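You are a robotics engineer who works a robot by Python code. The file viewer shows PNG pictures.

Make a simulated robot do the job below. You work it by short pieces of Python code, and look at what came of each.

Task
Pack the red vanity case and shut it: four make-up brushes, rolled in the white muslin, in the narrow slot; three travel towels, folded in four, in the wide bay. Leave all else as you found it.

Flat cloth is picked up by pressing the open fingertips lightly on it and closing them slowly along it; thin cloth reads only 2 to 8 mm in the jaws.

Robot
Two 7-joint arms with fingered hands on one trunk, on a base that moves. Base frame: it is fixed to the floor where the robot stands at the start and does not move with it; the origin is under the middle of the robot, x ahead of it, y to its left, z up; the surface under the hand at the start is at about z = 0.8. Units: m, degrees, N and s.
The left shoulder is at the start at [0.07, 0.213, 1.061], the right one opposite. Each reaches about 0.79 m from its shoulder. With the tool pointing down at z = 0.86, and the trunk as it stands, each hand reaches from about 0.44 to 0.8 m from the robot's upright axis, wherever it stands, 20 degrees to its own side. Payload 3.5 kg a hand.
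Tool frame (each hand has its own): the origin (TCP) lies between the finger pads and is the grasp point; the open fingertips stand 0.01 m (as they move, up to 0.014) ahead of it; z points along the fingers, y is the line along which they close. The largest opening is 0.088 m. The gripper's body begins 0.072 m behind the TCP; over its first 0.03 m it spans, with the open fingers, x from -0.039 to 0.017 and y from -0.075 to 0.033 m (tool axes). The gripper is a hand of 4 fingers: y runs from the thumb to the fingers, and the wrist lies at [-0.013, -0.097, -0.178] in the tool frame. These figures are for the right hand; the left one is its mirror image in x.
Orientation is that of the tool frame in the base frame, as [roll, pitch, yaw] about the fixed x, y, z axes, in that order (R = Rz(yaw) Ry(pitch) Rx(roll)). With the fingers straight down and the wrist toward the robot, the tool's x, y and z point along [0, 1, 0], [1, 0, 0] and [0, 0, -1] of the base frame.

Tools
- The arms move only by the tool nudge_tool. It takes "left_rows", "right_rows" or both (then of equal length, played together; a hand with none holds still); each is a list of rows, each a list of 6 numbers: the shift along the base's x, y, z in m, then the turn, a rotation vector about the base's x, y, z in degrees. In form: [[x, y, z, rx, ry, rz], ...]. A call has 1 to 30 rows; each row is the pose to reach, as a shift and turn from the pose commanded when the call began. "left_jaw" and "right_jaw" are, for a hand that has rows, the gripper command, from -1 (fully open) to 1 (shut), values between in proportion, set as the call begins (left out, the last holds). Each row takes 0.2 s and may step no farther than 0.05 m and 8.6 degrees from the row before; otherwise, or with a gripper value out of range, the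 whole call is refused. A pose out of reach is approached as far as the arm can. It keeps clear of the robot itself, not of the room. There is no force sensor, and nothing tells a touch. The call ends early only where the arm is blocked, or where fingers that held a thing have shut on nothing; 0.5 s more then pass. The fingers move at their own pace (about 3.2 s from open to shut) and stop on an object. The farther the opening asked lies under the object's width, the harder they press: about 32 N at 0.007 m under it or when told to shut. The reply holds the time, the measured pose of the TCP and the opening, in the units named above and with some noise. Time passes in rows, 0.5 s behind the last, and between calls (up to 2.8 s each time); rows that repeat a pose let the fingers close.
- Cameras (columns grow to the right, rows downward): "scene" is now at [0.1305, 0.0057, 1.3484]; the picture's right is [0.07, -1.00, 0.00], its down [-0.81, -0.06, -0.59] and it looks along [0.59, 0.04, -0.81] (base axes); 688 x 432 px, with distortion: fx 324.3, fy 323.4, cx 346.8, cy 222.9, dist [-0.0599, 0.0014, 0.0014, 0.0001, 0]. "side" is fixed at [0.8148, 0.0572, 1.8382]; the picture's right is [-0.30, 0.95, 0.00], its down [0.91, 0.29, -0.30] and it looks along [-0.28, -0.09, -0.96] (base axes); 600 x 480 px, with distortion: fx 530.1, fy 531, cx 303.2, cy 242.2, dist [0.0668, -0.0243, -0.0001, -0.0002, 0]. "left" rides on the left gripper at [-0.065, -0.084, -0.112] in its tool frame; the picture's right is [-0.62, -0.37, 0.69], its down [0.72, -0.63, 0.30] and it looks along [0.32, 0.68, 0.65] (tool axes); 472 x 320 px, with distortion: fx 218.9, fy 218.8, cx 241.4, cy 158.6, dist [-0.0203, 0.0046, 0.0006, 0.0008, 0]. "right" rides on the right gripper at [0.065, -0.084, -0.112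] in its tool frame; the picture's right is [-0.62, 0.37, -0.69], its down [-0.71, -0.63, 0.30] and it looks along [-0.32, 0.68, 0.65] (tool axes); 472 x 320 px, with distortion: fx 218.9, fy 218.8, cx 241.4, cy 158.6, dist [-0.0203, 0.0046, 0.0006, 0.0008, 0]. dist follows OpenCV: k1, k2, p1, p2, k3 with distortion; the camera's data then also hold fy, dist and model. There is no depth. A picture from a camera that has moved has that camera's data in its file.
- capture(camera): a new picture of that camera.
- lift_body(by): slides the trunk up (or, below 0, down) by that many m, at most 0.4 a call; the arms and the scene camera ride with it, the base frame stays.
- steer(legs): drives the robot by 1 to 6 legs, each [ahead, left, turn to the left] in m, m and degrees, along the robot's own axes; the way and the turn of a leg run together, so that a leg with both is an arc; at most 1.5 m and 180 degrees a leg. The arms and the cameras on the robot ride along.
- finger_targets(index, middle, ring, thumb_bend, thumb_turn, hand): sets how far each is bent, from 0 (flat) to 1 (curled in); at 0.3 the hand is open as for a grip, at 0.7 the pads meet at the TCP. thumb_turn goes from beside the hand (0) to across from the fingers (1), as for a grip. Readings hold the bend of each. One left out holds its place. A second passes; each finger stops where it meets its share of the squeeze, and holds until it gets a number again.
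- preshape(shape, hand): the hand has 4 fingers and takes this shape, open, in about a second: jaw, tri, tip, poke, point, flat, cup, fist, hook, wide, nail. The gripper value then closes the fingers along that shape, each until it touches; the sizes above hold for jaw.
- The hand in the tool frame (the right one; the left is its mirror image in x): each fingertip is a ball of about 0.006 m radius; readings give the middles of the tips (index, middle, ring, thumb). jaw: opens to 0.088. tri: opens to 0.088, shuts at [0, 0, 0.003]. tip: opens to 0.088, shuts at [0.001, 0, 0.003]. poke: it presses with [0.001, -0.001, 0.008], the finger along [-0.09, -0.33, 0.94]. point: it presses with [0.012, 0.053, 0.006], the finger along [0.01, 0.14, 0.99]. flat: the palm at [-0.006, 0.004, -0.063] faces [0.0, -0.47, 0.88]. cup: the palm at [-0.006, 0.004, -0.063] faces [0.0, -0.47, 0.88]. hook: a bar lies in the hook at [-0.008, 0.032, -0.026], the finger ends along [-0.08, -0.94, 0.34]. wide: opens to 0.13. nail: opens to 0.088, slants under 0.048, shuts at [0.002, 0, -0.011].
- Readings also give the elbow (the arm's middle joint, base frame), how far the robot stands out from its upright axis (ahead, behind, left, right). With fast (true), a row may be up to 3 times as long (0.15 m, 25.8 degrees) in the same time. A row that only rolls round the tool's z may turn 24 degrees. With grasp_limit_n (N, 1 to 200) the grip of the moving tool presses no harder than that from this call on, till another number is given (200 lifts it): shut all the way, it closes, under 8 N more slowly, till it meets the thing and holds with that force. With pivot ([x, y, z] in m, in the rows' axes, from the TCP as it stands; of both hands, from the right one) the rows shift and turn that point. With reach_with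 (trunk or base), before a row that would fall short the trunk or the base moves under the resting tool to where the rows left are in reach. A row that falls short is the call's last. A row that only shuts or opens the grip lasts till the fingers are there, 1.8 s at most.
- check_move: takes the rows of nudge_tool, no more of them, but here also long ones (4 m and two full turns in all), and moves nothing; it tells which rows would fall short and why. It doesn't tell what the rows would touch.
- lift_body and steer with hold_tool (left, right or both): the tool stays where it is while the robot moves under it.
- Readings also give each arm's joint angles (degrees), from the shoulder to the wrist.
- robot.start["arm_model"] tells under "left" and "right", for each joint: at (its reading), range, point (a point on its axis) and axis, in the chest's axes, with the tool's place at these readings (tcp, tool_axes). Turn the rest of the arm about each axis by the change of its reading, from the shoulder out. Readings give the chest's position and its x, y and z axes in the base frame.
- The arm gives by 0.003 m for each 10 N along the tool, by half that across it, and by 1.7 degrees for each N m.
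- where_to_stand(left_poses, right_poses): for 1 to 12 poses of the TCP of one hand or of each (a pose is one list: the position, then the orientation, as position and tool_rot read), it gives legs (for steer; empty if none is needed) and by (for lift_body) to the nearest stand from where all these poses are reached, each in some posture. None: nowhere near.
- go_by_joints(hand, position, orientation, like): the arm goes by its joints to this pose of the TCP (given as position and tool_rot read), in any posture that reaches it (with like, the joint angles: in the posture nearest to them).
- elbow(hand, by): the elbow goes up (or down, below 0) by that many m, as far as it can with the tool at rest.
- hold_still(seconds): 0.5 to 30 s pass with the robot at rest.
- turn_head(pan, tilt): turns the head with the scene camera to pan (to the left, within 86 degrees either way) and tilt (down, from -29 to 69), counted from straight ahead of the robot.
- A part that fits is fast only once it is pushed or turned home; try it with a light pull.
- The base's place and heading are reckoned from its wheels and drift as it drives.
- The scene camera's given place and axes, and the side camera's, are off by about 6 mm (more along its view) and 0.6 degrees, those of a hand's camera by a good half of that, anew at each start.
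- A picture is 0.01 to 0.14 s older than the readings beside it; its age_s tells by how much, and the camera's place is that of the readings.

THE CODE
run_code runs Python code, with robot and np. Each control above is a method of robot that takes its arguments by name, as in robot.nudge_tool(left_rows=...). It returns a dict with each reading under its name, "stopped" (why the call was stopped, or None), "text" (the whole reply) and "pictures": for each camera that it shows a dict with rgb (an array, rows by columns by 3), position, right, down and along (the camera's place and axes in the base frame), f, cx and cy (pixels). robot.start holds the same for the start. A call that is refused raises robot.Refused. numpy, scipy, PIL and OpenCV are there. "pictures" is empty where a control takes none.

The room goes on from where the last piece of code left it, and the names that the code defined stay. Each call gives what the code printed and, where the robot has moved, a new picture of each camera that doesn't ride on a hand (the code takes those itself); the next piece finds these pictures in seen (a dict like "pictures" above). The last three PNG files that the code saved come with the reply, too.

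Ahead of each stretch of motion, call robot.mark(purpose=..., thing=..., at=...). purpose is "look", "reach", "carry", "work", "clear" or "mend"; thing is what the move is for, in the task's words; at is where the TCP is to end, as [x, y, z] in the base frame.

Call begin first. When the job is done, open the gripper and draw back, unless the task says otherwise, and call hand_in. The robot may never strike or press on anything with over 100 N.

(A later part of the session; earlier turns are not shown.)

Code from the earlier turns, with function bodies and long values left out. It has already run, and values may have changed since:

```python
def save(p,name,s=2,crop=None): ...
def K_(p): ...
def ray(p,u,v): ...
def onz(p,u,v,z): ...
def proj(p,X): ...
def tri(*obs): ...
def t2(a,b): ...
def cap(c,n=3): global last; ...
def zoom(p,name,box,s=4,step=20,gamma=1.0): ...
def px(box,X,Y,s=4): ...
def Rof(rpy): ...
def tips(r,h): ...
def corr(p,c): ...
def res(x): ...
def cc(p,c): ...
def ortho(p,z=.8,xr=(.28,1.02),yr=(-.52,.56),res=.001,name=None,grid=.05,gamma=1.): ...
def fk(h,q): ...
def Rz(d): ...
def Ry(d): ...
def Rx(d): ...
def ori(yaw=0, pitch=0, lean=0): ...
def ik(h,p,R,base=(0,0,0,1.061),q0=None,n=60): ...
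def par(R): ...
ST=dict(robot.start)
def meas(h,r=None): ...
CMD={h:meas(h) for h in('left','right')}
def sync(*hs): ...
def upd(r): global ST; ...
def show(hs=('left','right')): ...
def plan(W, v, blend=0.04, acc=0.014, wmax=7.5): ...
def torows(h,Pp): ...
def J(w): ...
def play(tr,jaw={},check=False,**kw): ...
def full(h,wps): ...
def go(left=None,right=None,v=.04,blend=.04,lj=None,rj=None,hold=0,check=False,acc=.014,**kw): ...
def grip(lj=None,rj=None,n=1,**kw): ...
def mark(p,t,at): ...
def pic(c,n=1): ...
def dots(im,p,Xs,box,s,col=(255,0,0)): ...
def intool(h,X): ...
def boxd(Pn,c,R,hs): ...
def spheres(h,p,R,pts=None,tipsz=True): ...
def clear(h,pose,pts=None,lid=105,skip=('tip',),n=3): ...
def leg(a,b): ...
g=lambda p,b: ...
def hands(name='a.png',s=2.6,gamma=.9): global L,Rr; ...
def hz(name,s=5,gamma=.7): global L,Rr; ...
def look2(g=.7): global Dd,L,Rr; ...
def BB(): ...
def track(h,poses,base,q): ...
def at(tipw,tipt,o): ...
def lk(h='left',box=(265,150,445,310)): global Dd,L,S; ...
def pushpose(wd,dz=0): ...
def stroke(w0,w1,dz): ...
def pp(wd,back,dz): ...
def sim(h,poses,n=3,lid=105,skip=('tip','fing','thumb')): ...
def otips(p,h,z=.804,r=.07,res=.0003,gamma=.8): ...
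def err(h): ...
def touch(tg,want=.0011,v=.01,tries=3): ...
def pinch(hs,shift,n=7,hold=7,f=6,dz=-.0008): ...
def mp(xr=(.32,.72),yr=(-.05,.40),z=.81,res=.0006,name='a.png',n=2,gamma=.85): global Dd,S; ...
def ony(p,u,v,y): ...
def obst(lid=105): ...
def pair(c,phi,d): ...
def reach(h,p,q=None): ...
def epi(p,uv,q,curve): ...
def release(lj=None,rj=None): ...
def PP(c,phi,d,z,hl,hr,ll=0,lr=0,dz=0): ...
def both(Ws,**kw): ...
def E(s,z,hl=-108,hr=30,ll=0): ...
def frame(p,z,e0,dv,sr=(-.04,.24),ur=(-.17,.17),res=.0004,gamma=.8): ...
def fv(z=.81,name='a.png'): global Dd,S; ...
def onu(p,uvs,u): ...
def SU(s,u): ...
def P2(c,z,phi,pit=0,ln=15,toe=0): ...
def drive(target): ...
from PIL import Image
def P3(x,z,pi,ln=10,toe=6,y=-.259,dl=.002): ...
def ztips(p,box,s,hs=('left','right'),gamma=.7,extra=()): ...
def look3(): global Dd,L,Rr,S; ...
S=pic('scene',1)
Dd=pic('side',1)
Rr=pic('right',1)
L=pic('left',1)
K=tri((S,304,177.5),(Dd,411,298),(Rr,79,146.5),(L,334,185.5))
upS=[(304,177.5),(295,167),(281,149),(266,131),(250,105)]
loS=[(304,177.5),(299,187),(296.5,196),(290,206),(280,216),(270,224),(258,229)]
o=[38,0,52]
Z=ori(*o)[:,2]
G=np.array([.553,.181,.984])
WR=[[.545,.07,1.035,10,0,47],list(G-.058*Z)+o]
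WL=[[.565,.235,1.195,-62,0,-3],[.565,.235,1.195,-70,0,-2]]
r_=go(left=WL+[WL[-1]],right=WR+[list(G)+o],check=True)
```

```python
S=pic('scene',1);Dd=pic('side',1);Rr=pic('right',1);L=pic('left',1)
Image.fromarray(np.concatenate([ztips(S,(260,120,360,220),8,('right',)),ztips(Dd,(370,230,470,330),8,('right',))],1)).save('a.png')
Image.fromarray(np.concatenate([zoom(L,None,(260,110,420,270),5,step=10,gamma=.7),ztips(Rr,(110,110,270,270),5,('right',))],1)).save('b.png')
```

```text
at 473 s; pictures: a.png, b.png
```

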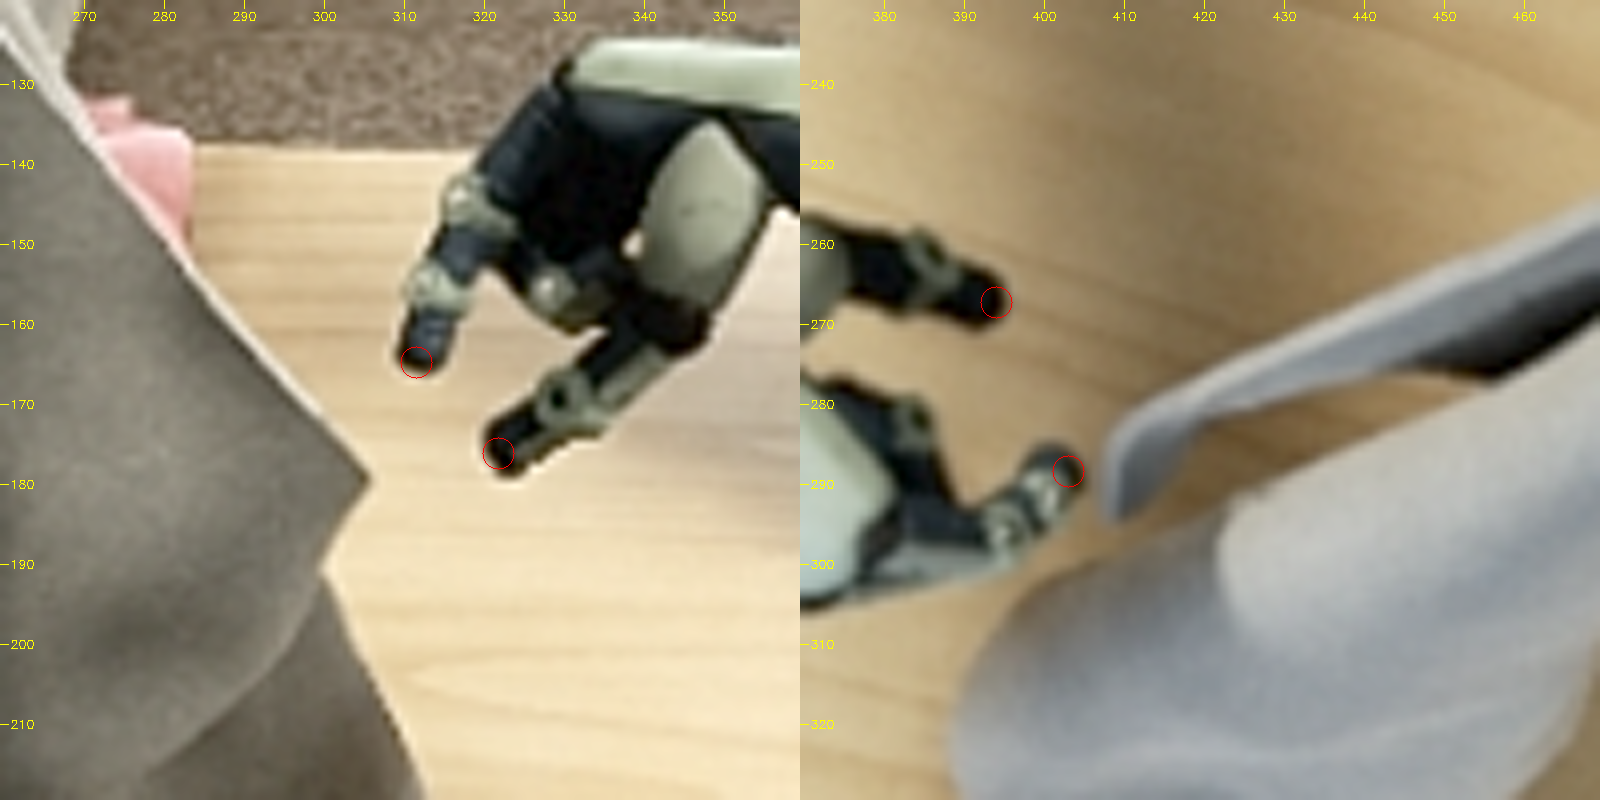

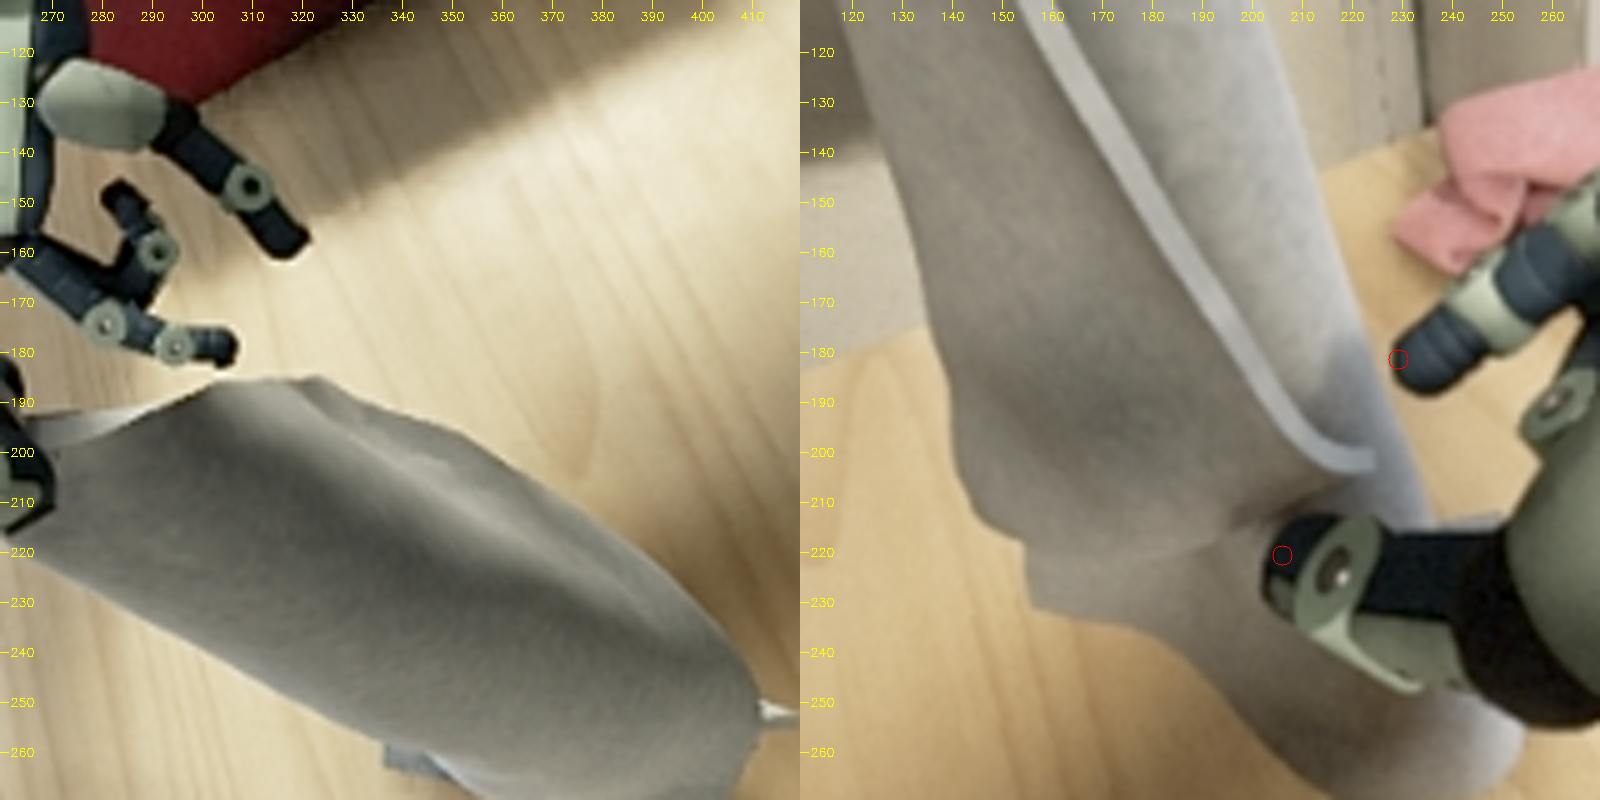

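```python
K=tri((S,306,179.5),(Dd,409,294.5),(Rr,224.5,201.5));print(K,tri((S,306,179.5),(Dd,409,294.5),(Rr,224.5,201.5),(L,323.5,185)))
upR=[(224.5,201.5),(216,201),(209,195),(195,173),(175,143),(155,112)]
loR=[(224.5,203),(216,206),(210,212),(195,218),(180,222),(160,220)]
U=[epi(S,uv,Rr,upR) for uv in [(302,175),(297,169.5),(290,161),(280,149)]];print(U)
Lo=[epi(S,uv,Rr,loR) for uv in [(303,183.5),(300,189),(297.5,196),(293,203)]];print(Lo)
T=tips(ST,'right');print(T[[0,3]], tri((S,312.3,164.3),(Dd,401.5,288),(Rr,233,182.5)),tri((S,322.5,176.5),(Dd,392.5,267),(Rr,209,220)))
```

```text
(array([0.5907, 0.1729, 0.9795]), [0.0008, 0.0019, 0.0012]) (array([0.5878, 0.1694, 0.9841]), [0.002, 0.0055, 0.0025, 0.007])
[(array([0.577 , 0.1751, 1.0056]), 0.0001, array([203.6, 186.5])), (array([0.5732, 0.1816, 1.023 ]), 0.0001, array([191.9, 168.4])), (array([0.5669, 0.1897, 1.0494]), 0.0, array([171.9, 138.2])), (array([0.5657, 0.2017, 1.0707]), 0.0049, array([155., 112.]))]
[(array([0.5909, 0.1793, 0.9678]), 0.0, array([221.9, 203.9])), (array([0.5836, 0.1851, 0.9594]), 0.0, array([213.7, 208.3])), (array([0.5713, 0.1892, 0.9524]), 0.0, array([201.9, 215.2])), (array([0.5601, 0.1975, 0.9438]), 0.0, array([190.4, 219.2]))]
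[[0.59293875 0.15842686 1.017139  ]
 [0.5642592  0.1363349  1.01765715]] (array([0.5938, 0.1561, 1.0177]), [0.0009, 0.0008, 0.001]) (array([0.5649, 0.1348, 1.0176]), [0.001, 0.0011, 0.0014])
at 473 s; pictures: none, as the robot has not moved
```

```python
o=[45,0,55];Z=ori(*o)[:,2];Y=ori(*o)[:,1]
G=np.array([.5745,.180,.982])+.002*Y-.002*Z+np.array([-.0007,.0015,0])
W=[list(G-.032*Z+.001*Y)+o,list(G)+o]
r_=go(right=W,check=True)
if 'every row' in r_['text']: go(right=W,v=.014,blend=.01,rj=J(.027))
show(['right'])
S=pic('scene',1);Dd=pic('side',1);Rr=pic('right',1)
Image.fromarray(np.concatenate([zoom(S,None,(270,140,340,210),8,step=10,gamma=.7),zoom(Dd,None,(380,250,450,320),8,step=10,gamma=.7),zoom(Rr,None,(170,150,282,262),5,step=10,gamma=.7)],1)).save('a.png')
```

```text
4 rows; every row is in reach
right fingertips at the last pose, as now bent (base frame): [[0.586, 0.197, 0.981], [0.6, 0.153, 1.0], [0.607, 0.142, 0.992], [0.561, 0.17, 0.981]]
right at [0.5762 0.182  0.9833] [44.9 -0.2 55.1] err [-0.2  0.2  0.2] w 0.0252 q [95.9, 9.5, 60.2, 57.8, -3.3, -45.2, -21.5]
t 474.8 base [0.021, 0.072, -0.0] chest [0.0281, 0.0713, 1.1509] stopped None
at 476 s; pictures: scene, side, a.png
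```

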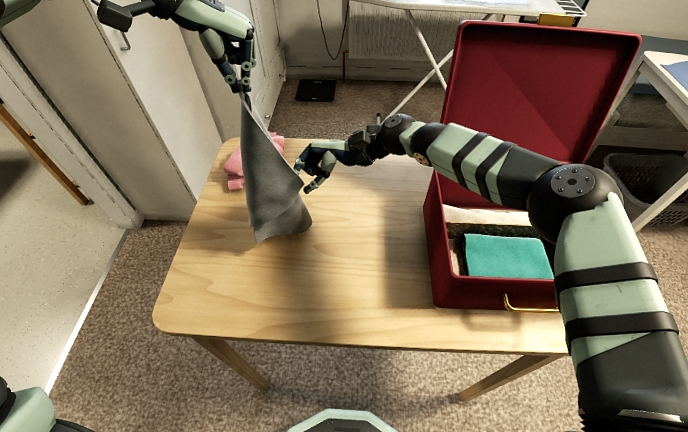

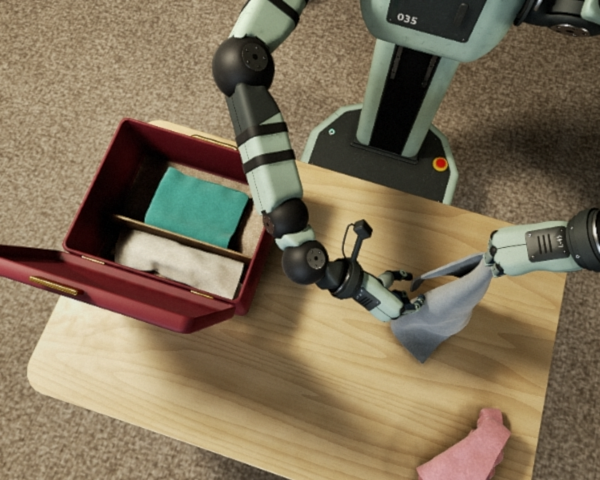

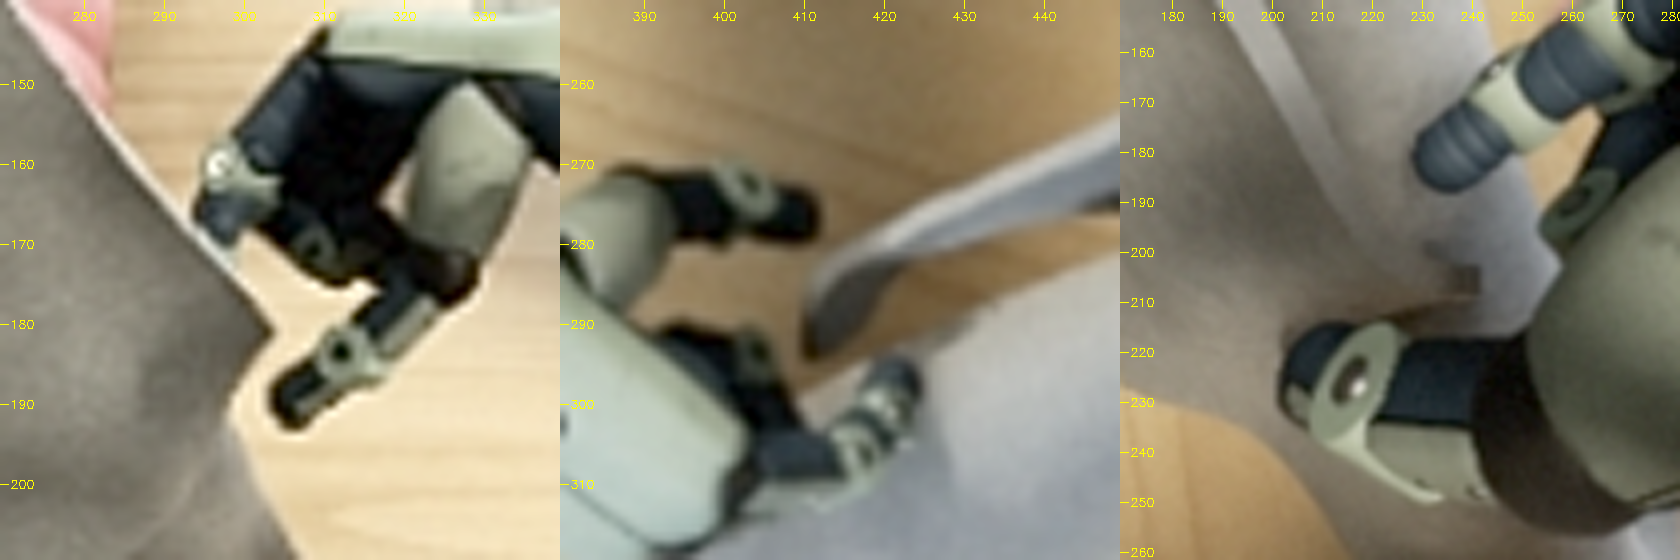

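```python
K=tri((S,303.5,181),(Dd,411,294),(Rr,241.5,206));print(K)
R_=ori(*CMD['right'][3:]);print('corner in tool',R_.T@(K[0]-meas('right')[:3]))
G2=G+np.array([-.004,.006,.001])
print('after',R_.T@(K[0]-G2))
go(right=[list(G2)+o],v=.01)
mark('work','gray travel towel',list(G2))
grip(rj=1,n=1,grasp_limit_n=7)
show(['right']);print(ST['right_fingertips'])
S=pic('scene',1);Dd=pic('side',1);Rr=pic('right',1)
Image.fromarray(np.concatenate([zoom(S,None,(270,140,340,210),8,step=10,gamma=.7),zoom(Dd,None,(380,250,450,320),8,step=10,gamma=.7),zoom(Rr,None,(170,150,282,262),5,step=10,gamma=.7)],1)).save('a.png')
```

```text
(array([0.5873, 0.1769, 0.9767]), [0.0014, 0.001, 0.0019])
corner in tool [-0.0119768   0.00424264 -0.00559789]
after [-0.01655745  0.00287904 -0.01066277]
right at [0.5722 0.1875 0.9846] [44.9 -0.1 55.1] err [-0.2 -0.3  0.5] w 0.0 q [96.3, 9.3, 60.2, 59.1, -3.2, -44.0, -21.2]
t 478.5 base [0.021, 0.072, -0.0] chest [0.0287, 0.0715, 1.1511] stopped None
[[0.0052, 0.0046, 0.0042], [-0.0066, -0.0031, -0.0438], [-0.021, -0.0059, -0.0488], [0.0023, -0.0078, 0.0039]]
at 479 s; pictures: scene, side, a.png
```

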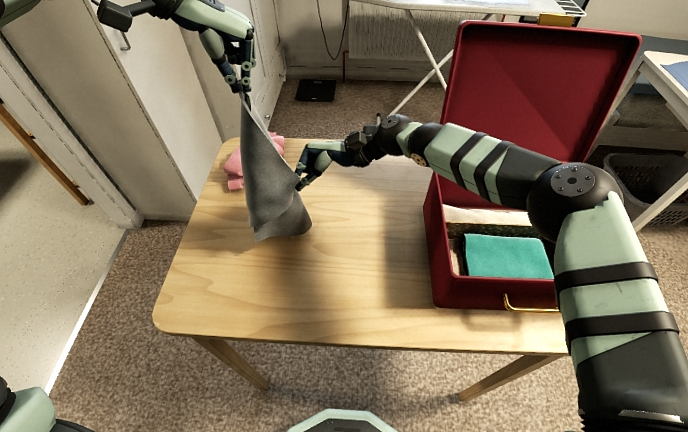

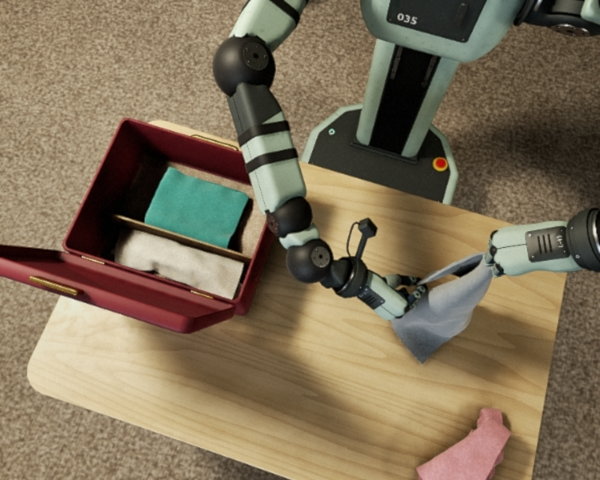

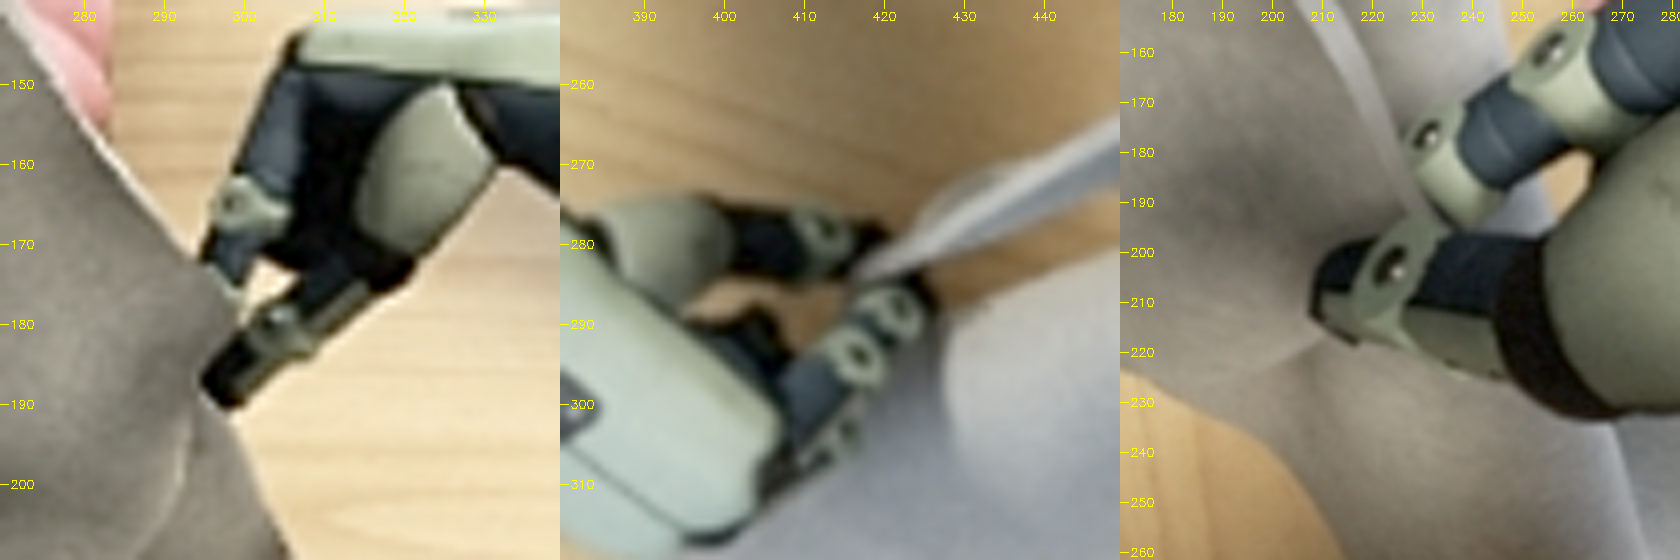

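```python
c0=np.array([.495,.285]);ph=-52;dv=np.array([np.cos(np.radians(ph)),np.sin(np.radians(ph))]);uv_=np.array([-dv[1],dv[0]])
Ws=[([.575,.26,1.19,-72,0,-2],[.53,.16,1.012,35,0,48]),([.585,.32,1.175,-76,0,0],[.45,.185,1.09,22,0,32]),PP(c0,ph,.218,1.16,-80,15,0,20)]
W5=[PP(c0+.04*dv,ph,.218,1.133,-80,12,3,18),PP(c0+.075*dv,ph,.218,1.10,-80,10,6,16),PP(c0+.19*dv,ph,.218,.988,-80,5,18,12)]
sim('left',[w[0] for w in Ws+W5]);sim('right',[w[1] for w in Ws+W5]);r_=both(Ws+W5,check=True)
```

```text
left [0.575, 0.26, 1.19, -72.0, 0.0, -2.0] e 0.0001 [144, 24, 20, 66, -15, -72, -56] elb [0.27 0.4  1.36] (0.351, 'lid', 'palm')
left [0.585, 0.32, 1.175, -76.0, 0.0, 0.0] e 0.0 [140, 28, 18, 58, -19, -78, -63] elb [0.28 0.42 1.34] (0.365, 'table', 'upper')
left [0.581, 0.352, 1.16, -80.0, 0.0, 0.0] e 0.0001 [137, 31, 17, 55, -21, -83, -67] elb [0.29 0.43 1.32] (0.365, 'table', 'upper')
left [0.606, 0.321, 1.133, -80.0, 0.0, 3.0] e 0.0001 [134, 28, 17, 57, -22, -75, -68] elb [0.3  0.41 1.32] (0.365, 'table', 'upper')
left [0.627, 0.293, 1.1, -80.0, 0.0, 6.0] e 0.0001 [131, 24, 16, 58, -23, -66, -70] elb [0.31 0.4  1.31] (0.338, 'table', 'thumb2')
left [0.698, 0.202, 0.988, -80.0, 0.0, 18.0] e 0.0 [115, 12, 16, 54, -22, -42, -75] elb [0.37 0.34 1.25] (0.223, 'table', 'thumb2')
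right [0.53, 0.16, 1.012, 35.0, 0.0, 48.0] e 0.0 [110, 21, 57, 89, 3, -21, -19] elb [ 0.36 -0.23  1.23] (0.111, 'lid', 'wrist')
right [0.45, 0.185, 1.09, 22.0, 0.0, 32.0] e 0.0 [135, 16, 64, 112, 27, -1, 7] elb [ 0.3  -0.2   1.35] (0.178, 'lwall', 'wrist')
right [0.409, 0.218, 1.16, 15.0, 0.0, 20.0] e 0.0 [152, 2, 73, 105, 42, -16, 21] elb [ 0.24 -0.13  1.41] (0.287, 'lwall', 'flange')
right [0.434, 0.186, 1.133, 12.0, 0.0, 18.0] e 0.0001 [150, 4, 69, 108, 43, -12, 20] elb [ 0.25 -0.14  1.4 ] (0.326, 'front', 'upper')
right [0.455, 0.159, 1.1, 10.0, 0.0, 16.0] e 0.0001 [147, 5, 64, 111, 42, -7, 18] elb [ 0.26 -0.14  1.39] (0.286, 'lwall', 'palm')
right [0.526, 0.068, 0.988, 5.0, 0.0, 12.0] e 0.0 [134, 10, 48, 111, 37, 8, 7] elb [ 0.32 -0.17  1.34] (0.148, 'lwall', 'palm')
16 rows; every row is in reach
left fingertips at the last pose, as now bent (base frame): [[0.697, 0.196, 0.984], [0.689, 0.203, 1.037], [0.7, 0.206, 1.047], [0.699, 0.209, 0.985]]
right fingertips at the last pose, as now bent (base frame): [[0.53, 0.074, 0.985], [0.524, 0.051, 1.035], [0.523, 0.036, 1.037], [0.518, 0.07, 0.985]]
at 479 s; pictures: scene, side
```

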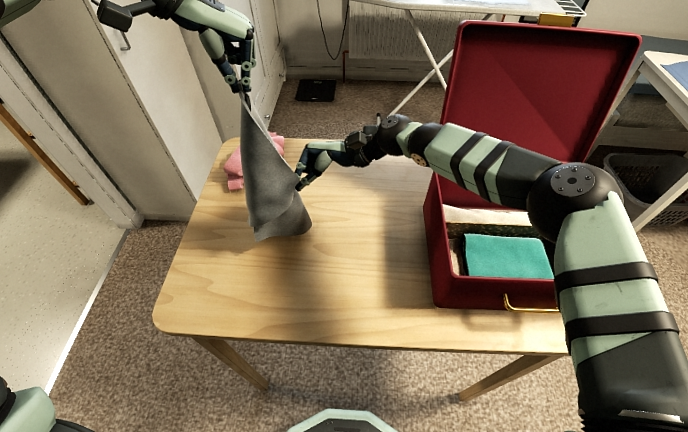

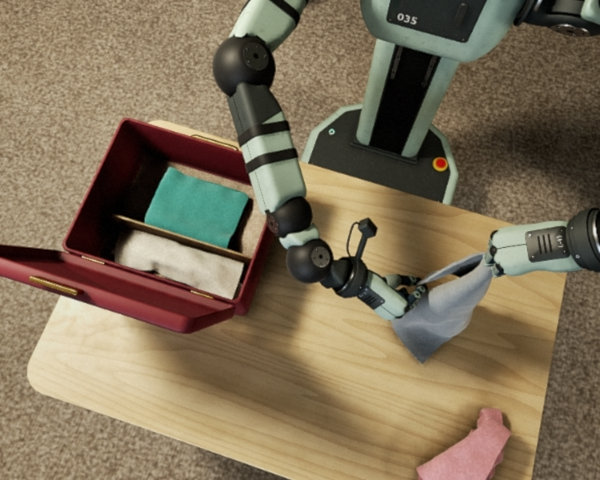

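```python
mark('work','gray travel towel',[.409,.218,1.16])
both(Ws,v=.04,blend=.05,acc=.01)
show();print(ST['left_fingertips'],ST['right_fingertips'])
```

```text
left at [0.5798 0.3524 1.1606] [-79.8  -0.3  -0.4] err [-1.1  0.3  0.6] w 0.0 q [139.4, 31.7, 16.0, 57.7, -22.1, -82.1, -66.3]
right at [0.4088 0.2191 1.1608] [14.6 -0.1 19.6] err [-0.3  1.2  0.8] w 0.0 q [152.9, 2.2, 74.0, 105.2, 43.4, -15.9, 21.6]
t 481.9 base [0.021, 0.0719, -0.0] chest [0.027, 0.0726, 1.1514] stopped None
[[-0.0007, 0.0061, 0.004], [0.0069, -0.0026, -0.0486], [0.021, -0.0035, -0.055], [0.0032, -0.0072, 0.004]] [[0.0047, 0.0073, 0.0054], [-0.0073, -0.0019, -0.0488], [-0.0211, -0.0029, -0.0554], [0.0009, -0.0049, 0.0033]]
at 482 s; pictures: scene, side
```

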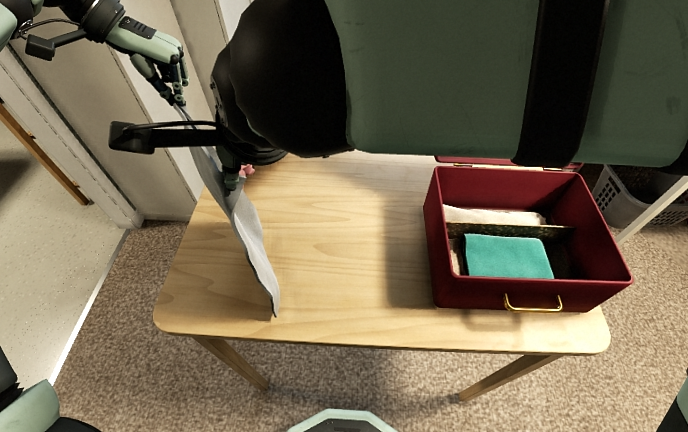

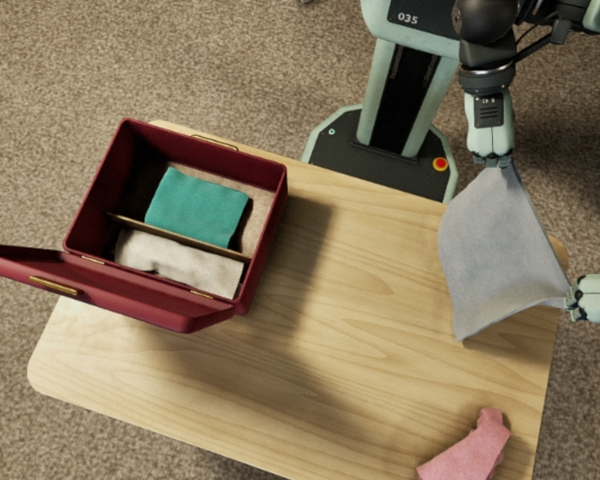

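```python
hands('b.png')
S=pic('scene',1);Dd=pic('side',1)
Image.fromarray(np.concatenate([zoom(S,None,(80,40,380,340),3,gamma=.6),zoom(Dd,None,(380,120,600,345),4,gamma=.7)],1)).save('a.png')
```

```text
at 486 s; pictures: b.png, a.png
```

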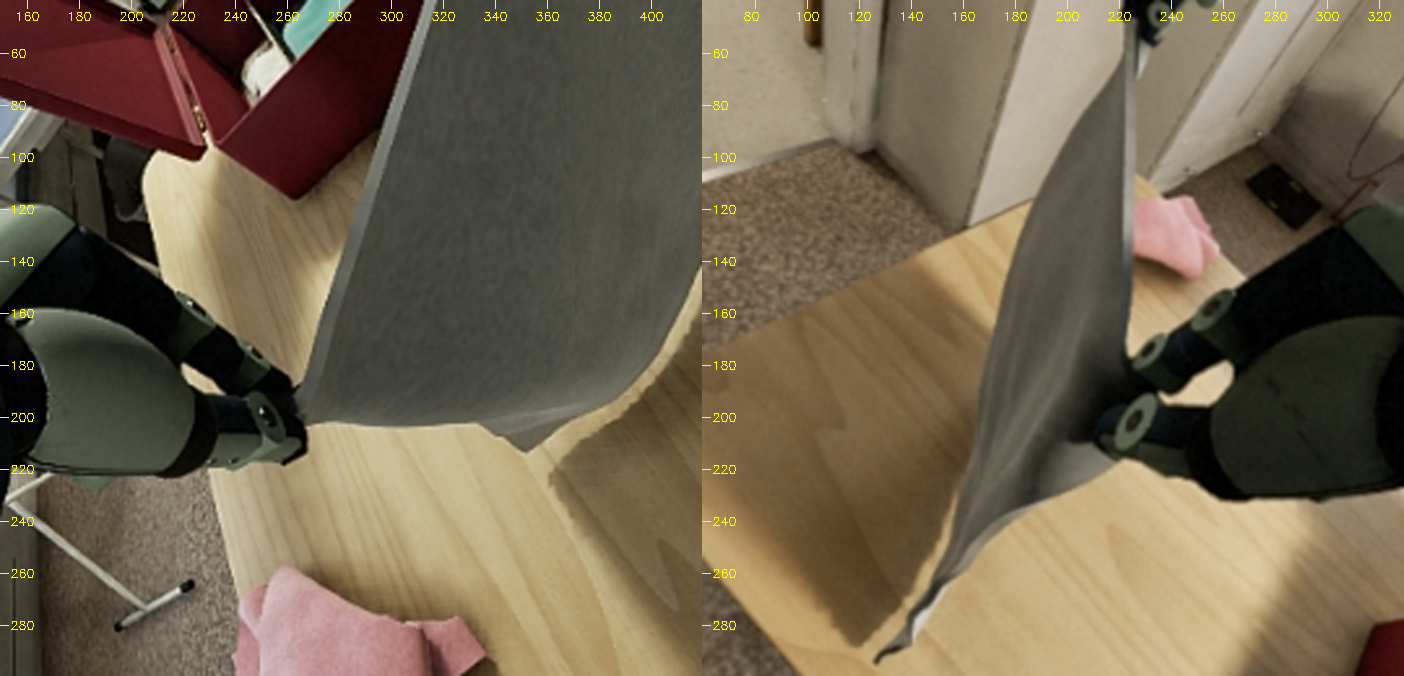

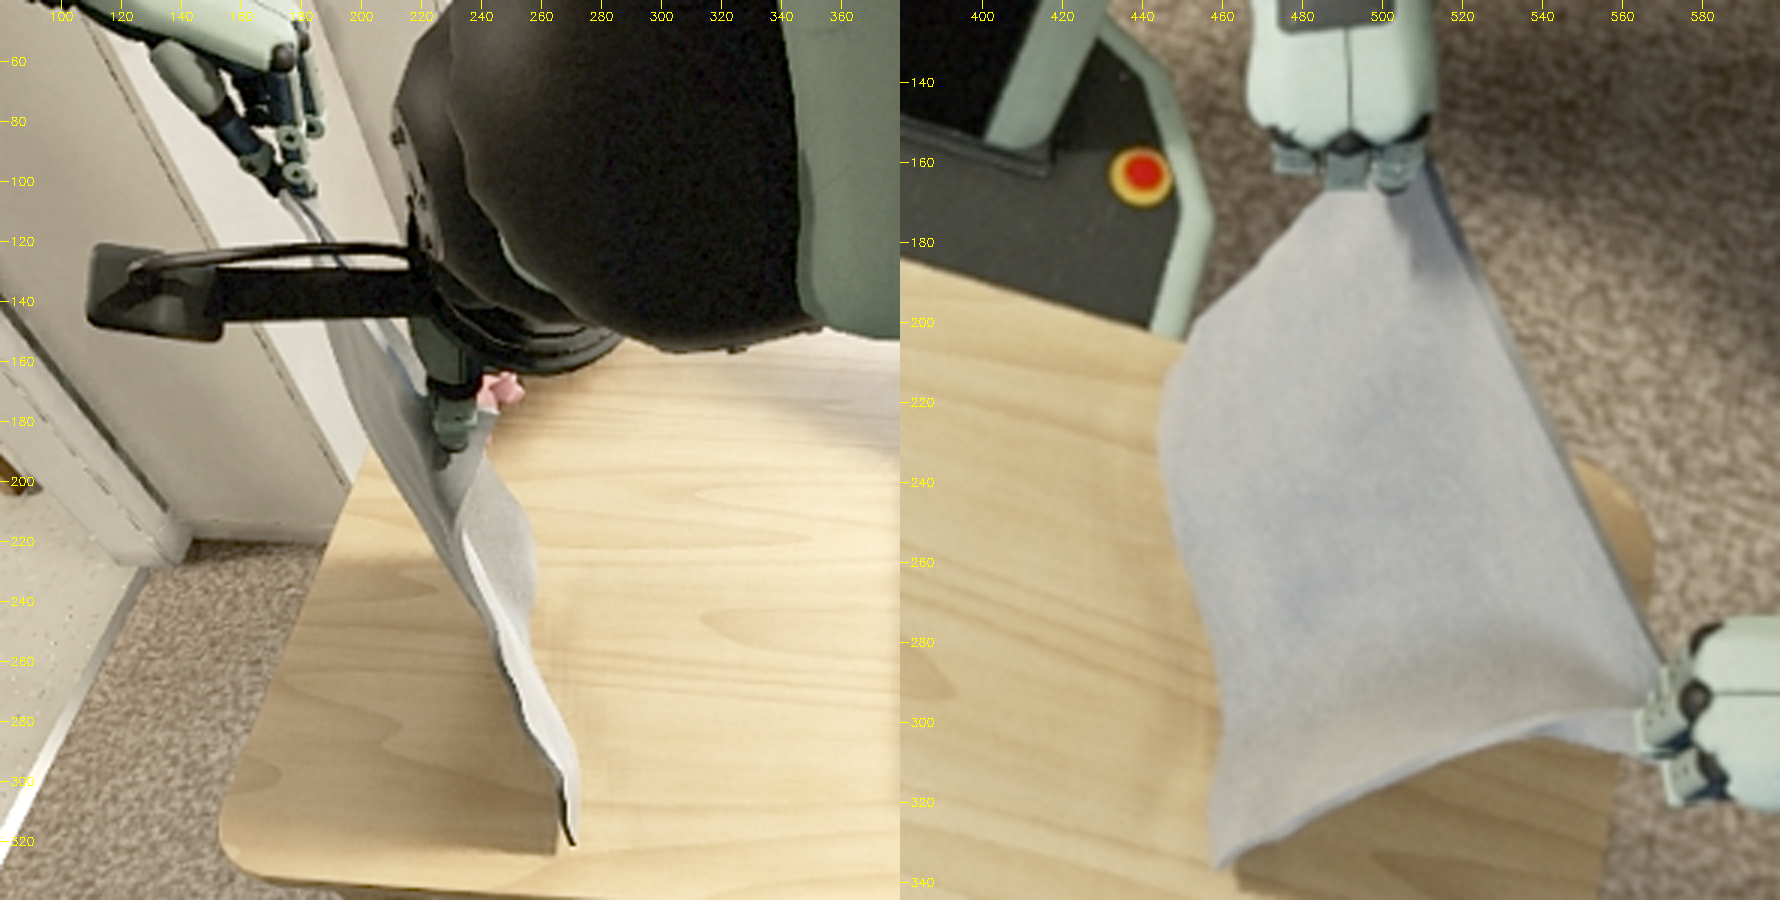

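```python
print(tri((S,270.5,321),(Rr,127,294)),tri((Dd,459,336),(L,352,213)))
SP=.214
W5=[PP(c0+.04*dv,ph,SP,1.133,-80,10,3,18),PP(c0+.075*dv,ph,SP,1.10,-80,6,6,16),PP(c0+.19*dv,ph,SP,.988,-80,0,18,12)]
r_=both(W5,check=True)
```

```text
(array([0.3588, 0.2218, 0.8422]), [0.0031, 0.0031]) (array([0.6019, 0.3032, 0.8346]), [0.0025, 0.0025])
9 rows; every row is in reach
left fingertips at the last pose, as now bent (base frame): [[0.698, 0.195, 0.984], [0.688, 0.201, 1.037], [0.699, 0.204, 1.047], [0.699, 0.208, 0.986]]
right fingertips at the last pose, as now bent (base frame): [[0.535, 0.075, 0.984], [0.525, 0.052, 1.034], [0.524, 0.037, 1.037], [0.522, 0.071, 0.985]]
at 486 s; pictures: scene, side
```

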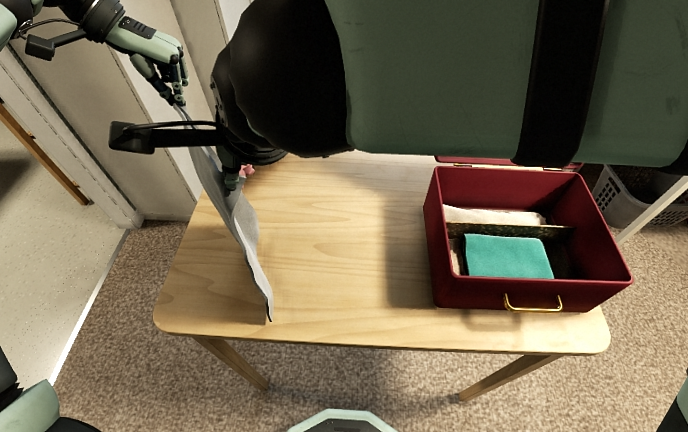

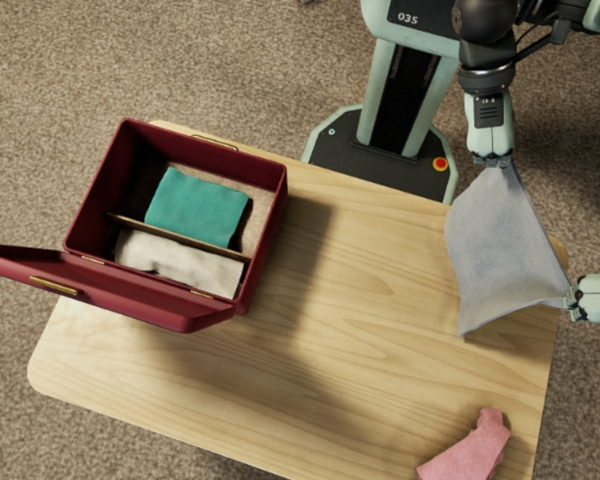

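```python
W5=[PP(c0+.035*dv,ph,SP,1.133,-80,10,3,18),PP(c0+.10*dv,ph,SP,1.103,-80,6,8,16),PP(c0+.215*dv,ph,SP,.985,-80,0,21,12)]
r_=both(W5,check=True)
mark('work','gray travel towel',W5[-1][1][:3])
if 'every row' in r_['text']: both(W5,v=.03,blend=.03,acc=.01)
show()
e0=c0.copy()
fv(.805);hands('b.png')
```

```text
10 rows; every row is in reach
left fingertips at the last pose, as now bent (base frame): [[0.713, 0.175, 0.981], [0.7, 0.181, 1.034], [0.711, 0.184, 1.044], [0.715, 0.189, 0.983]]
right fingertips at the last pose, as now bent (base frame): [[0.551, 0.055, 0.981], [0.541, 0.032, 1.031], [0.54, 0.018, 1.034], [0.538, 0.051, 0.982]]
left at [0.7103 0.1805 0.9854] [-79.9  -0.1  20.8] err [-1.4 -1.   0.4] w 0.0 q [116.4, 8.9, 14.9, 55.4, -22.4, -36.5, -74.3]
right at [0.5432 0.0504 0.9869] [-0.1 -0.2 12. ] err [0.1 0.7 1.9] w 0.0 q [133.8, 11.1, 48.1, 110.6, 39.8, 8.5, 10.3]
t 488.9 base [0.021, 0.072, -0.0] chest [0.0283, 0.0709, 1.1502] stopped None
at 489 s; pictures: scene, side, a.png, b.png
```

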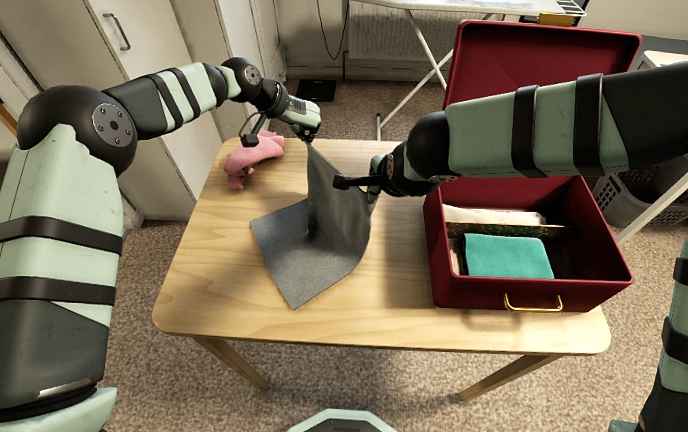

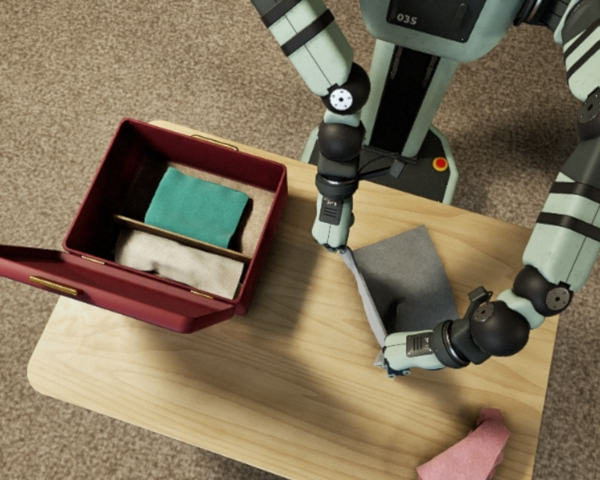

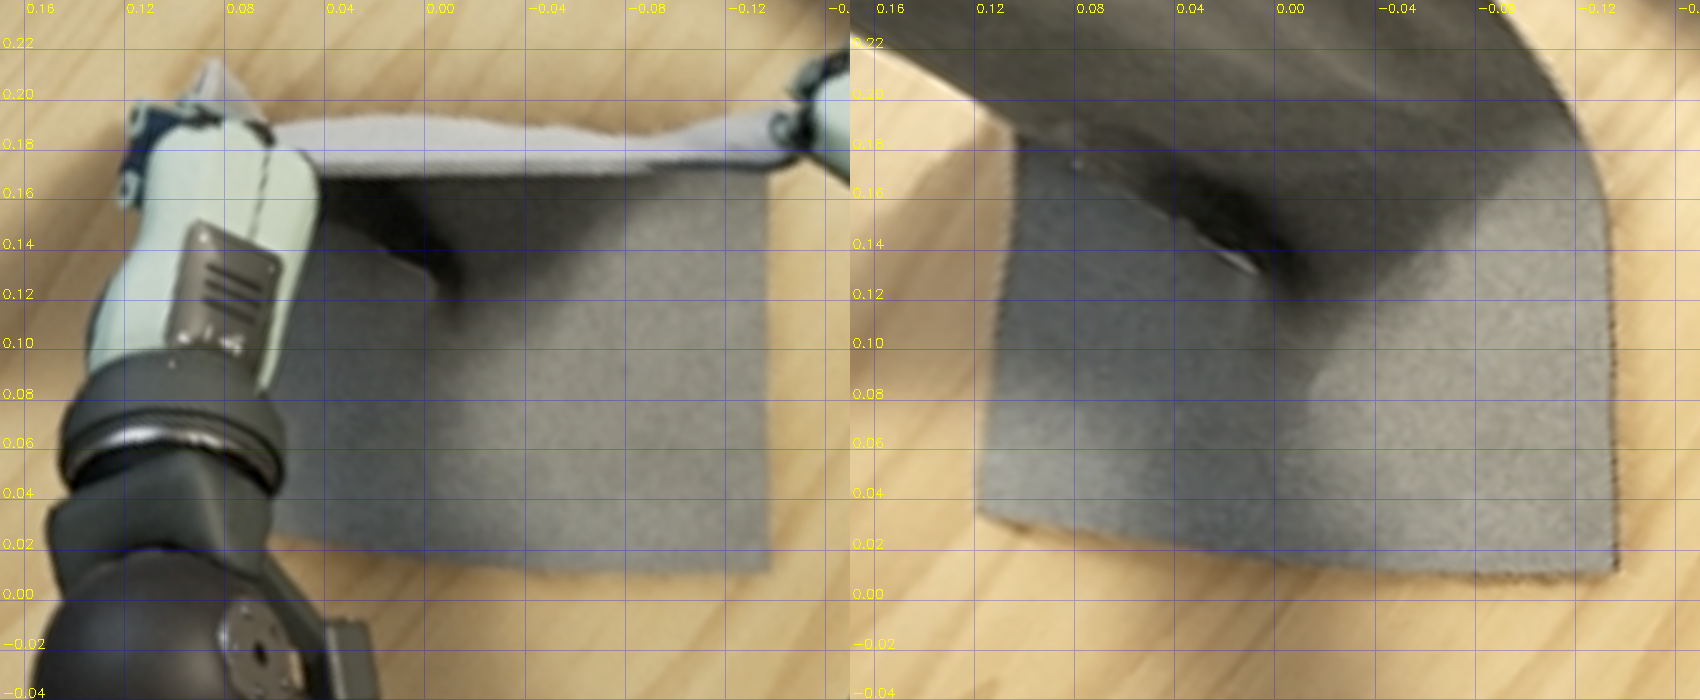

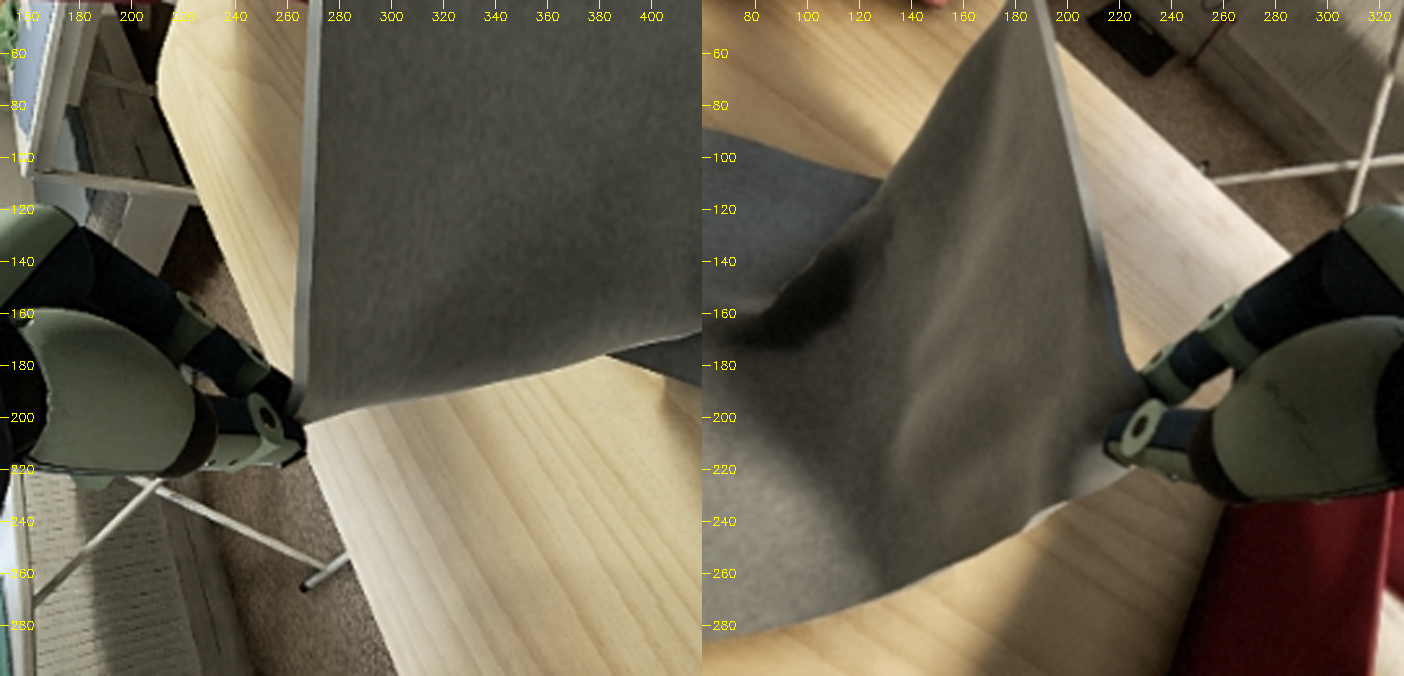

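```python
W6=[PP(c0+.25*dv-.004*uv_,ph-2,.213,.985,-76,0,26,12)]
r_=both(W6,check=True)
if 'every row' in r_['text']: both(W6,v=.02,acc=.008)
show()
fv(.805);hands('b.png')
```

```text
3 rows; every row is in reach
left fingertips at the last pose, as now bent (base frame): [[0.734, 0.142, 0.981], [0.717, 0.146, 1.033], [0.726, 0.149, 1.044], [0.735, 0.156, 0.984]]
right fingertips at the last pose, as now bent (base frame): [[0.567, 0.025, 0.98], [0.557, 0.006, 1.031], [0.556, -0.009, 1.034], [0.554, 0.021, 0.982]]
left at [0.731  0.1469 0.9858] [-76.2  -0.1  25.8] err [-0.9 -1.2  0.8] w 0.0 q [115.8, 3.4, 14.9, 54.3, -18.1, -28.8, -72.2]
right at [0.5601 0.0238 0.9874] [-0.1 -0.3 12. ] err [0.5 0.9 2.4] w 0.0 q [133.0, 15.5, 46.2, 109.1, 38.2, 7.9, 4.4]
t 490.3 base [0.021, 0.072, -0.0] chest [0.0285, 0.0705, 1.1503] stopped None
at 491 s; pictures: scene, side, a.png, b.png
```

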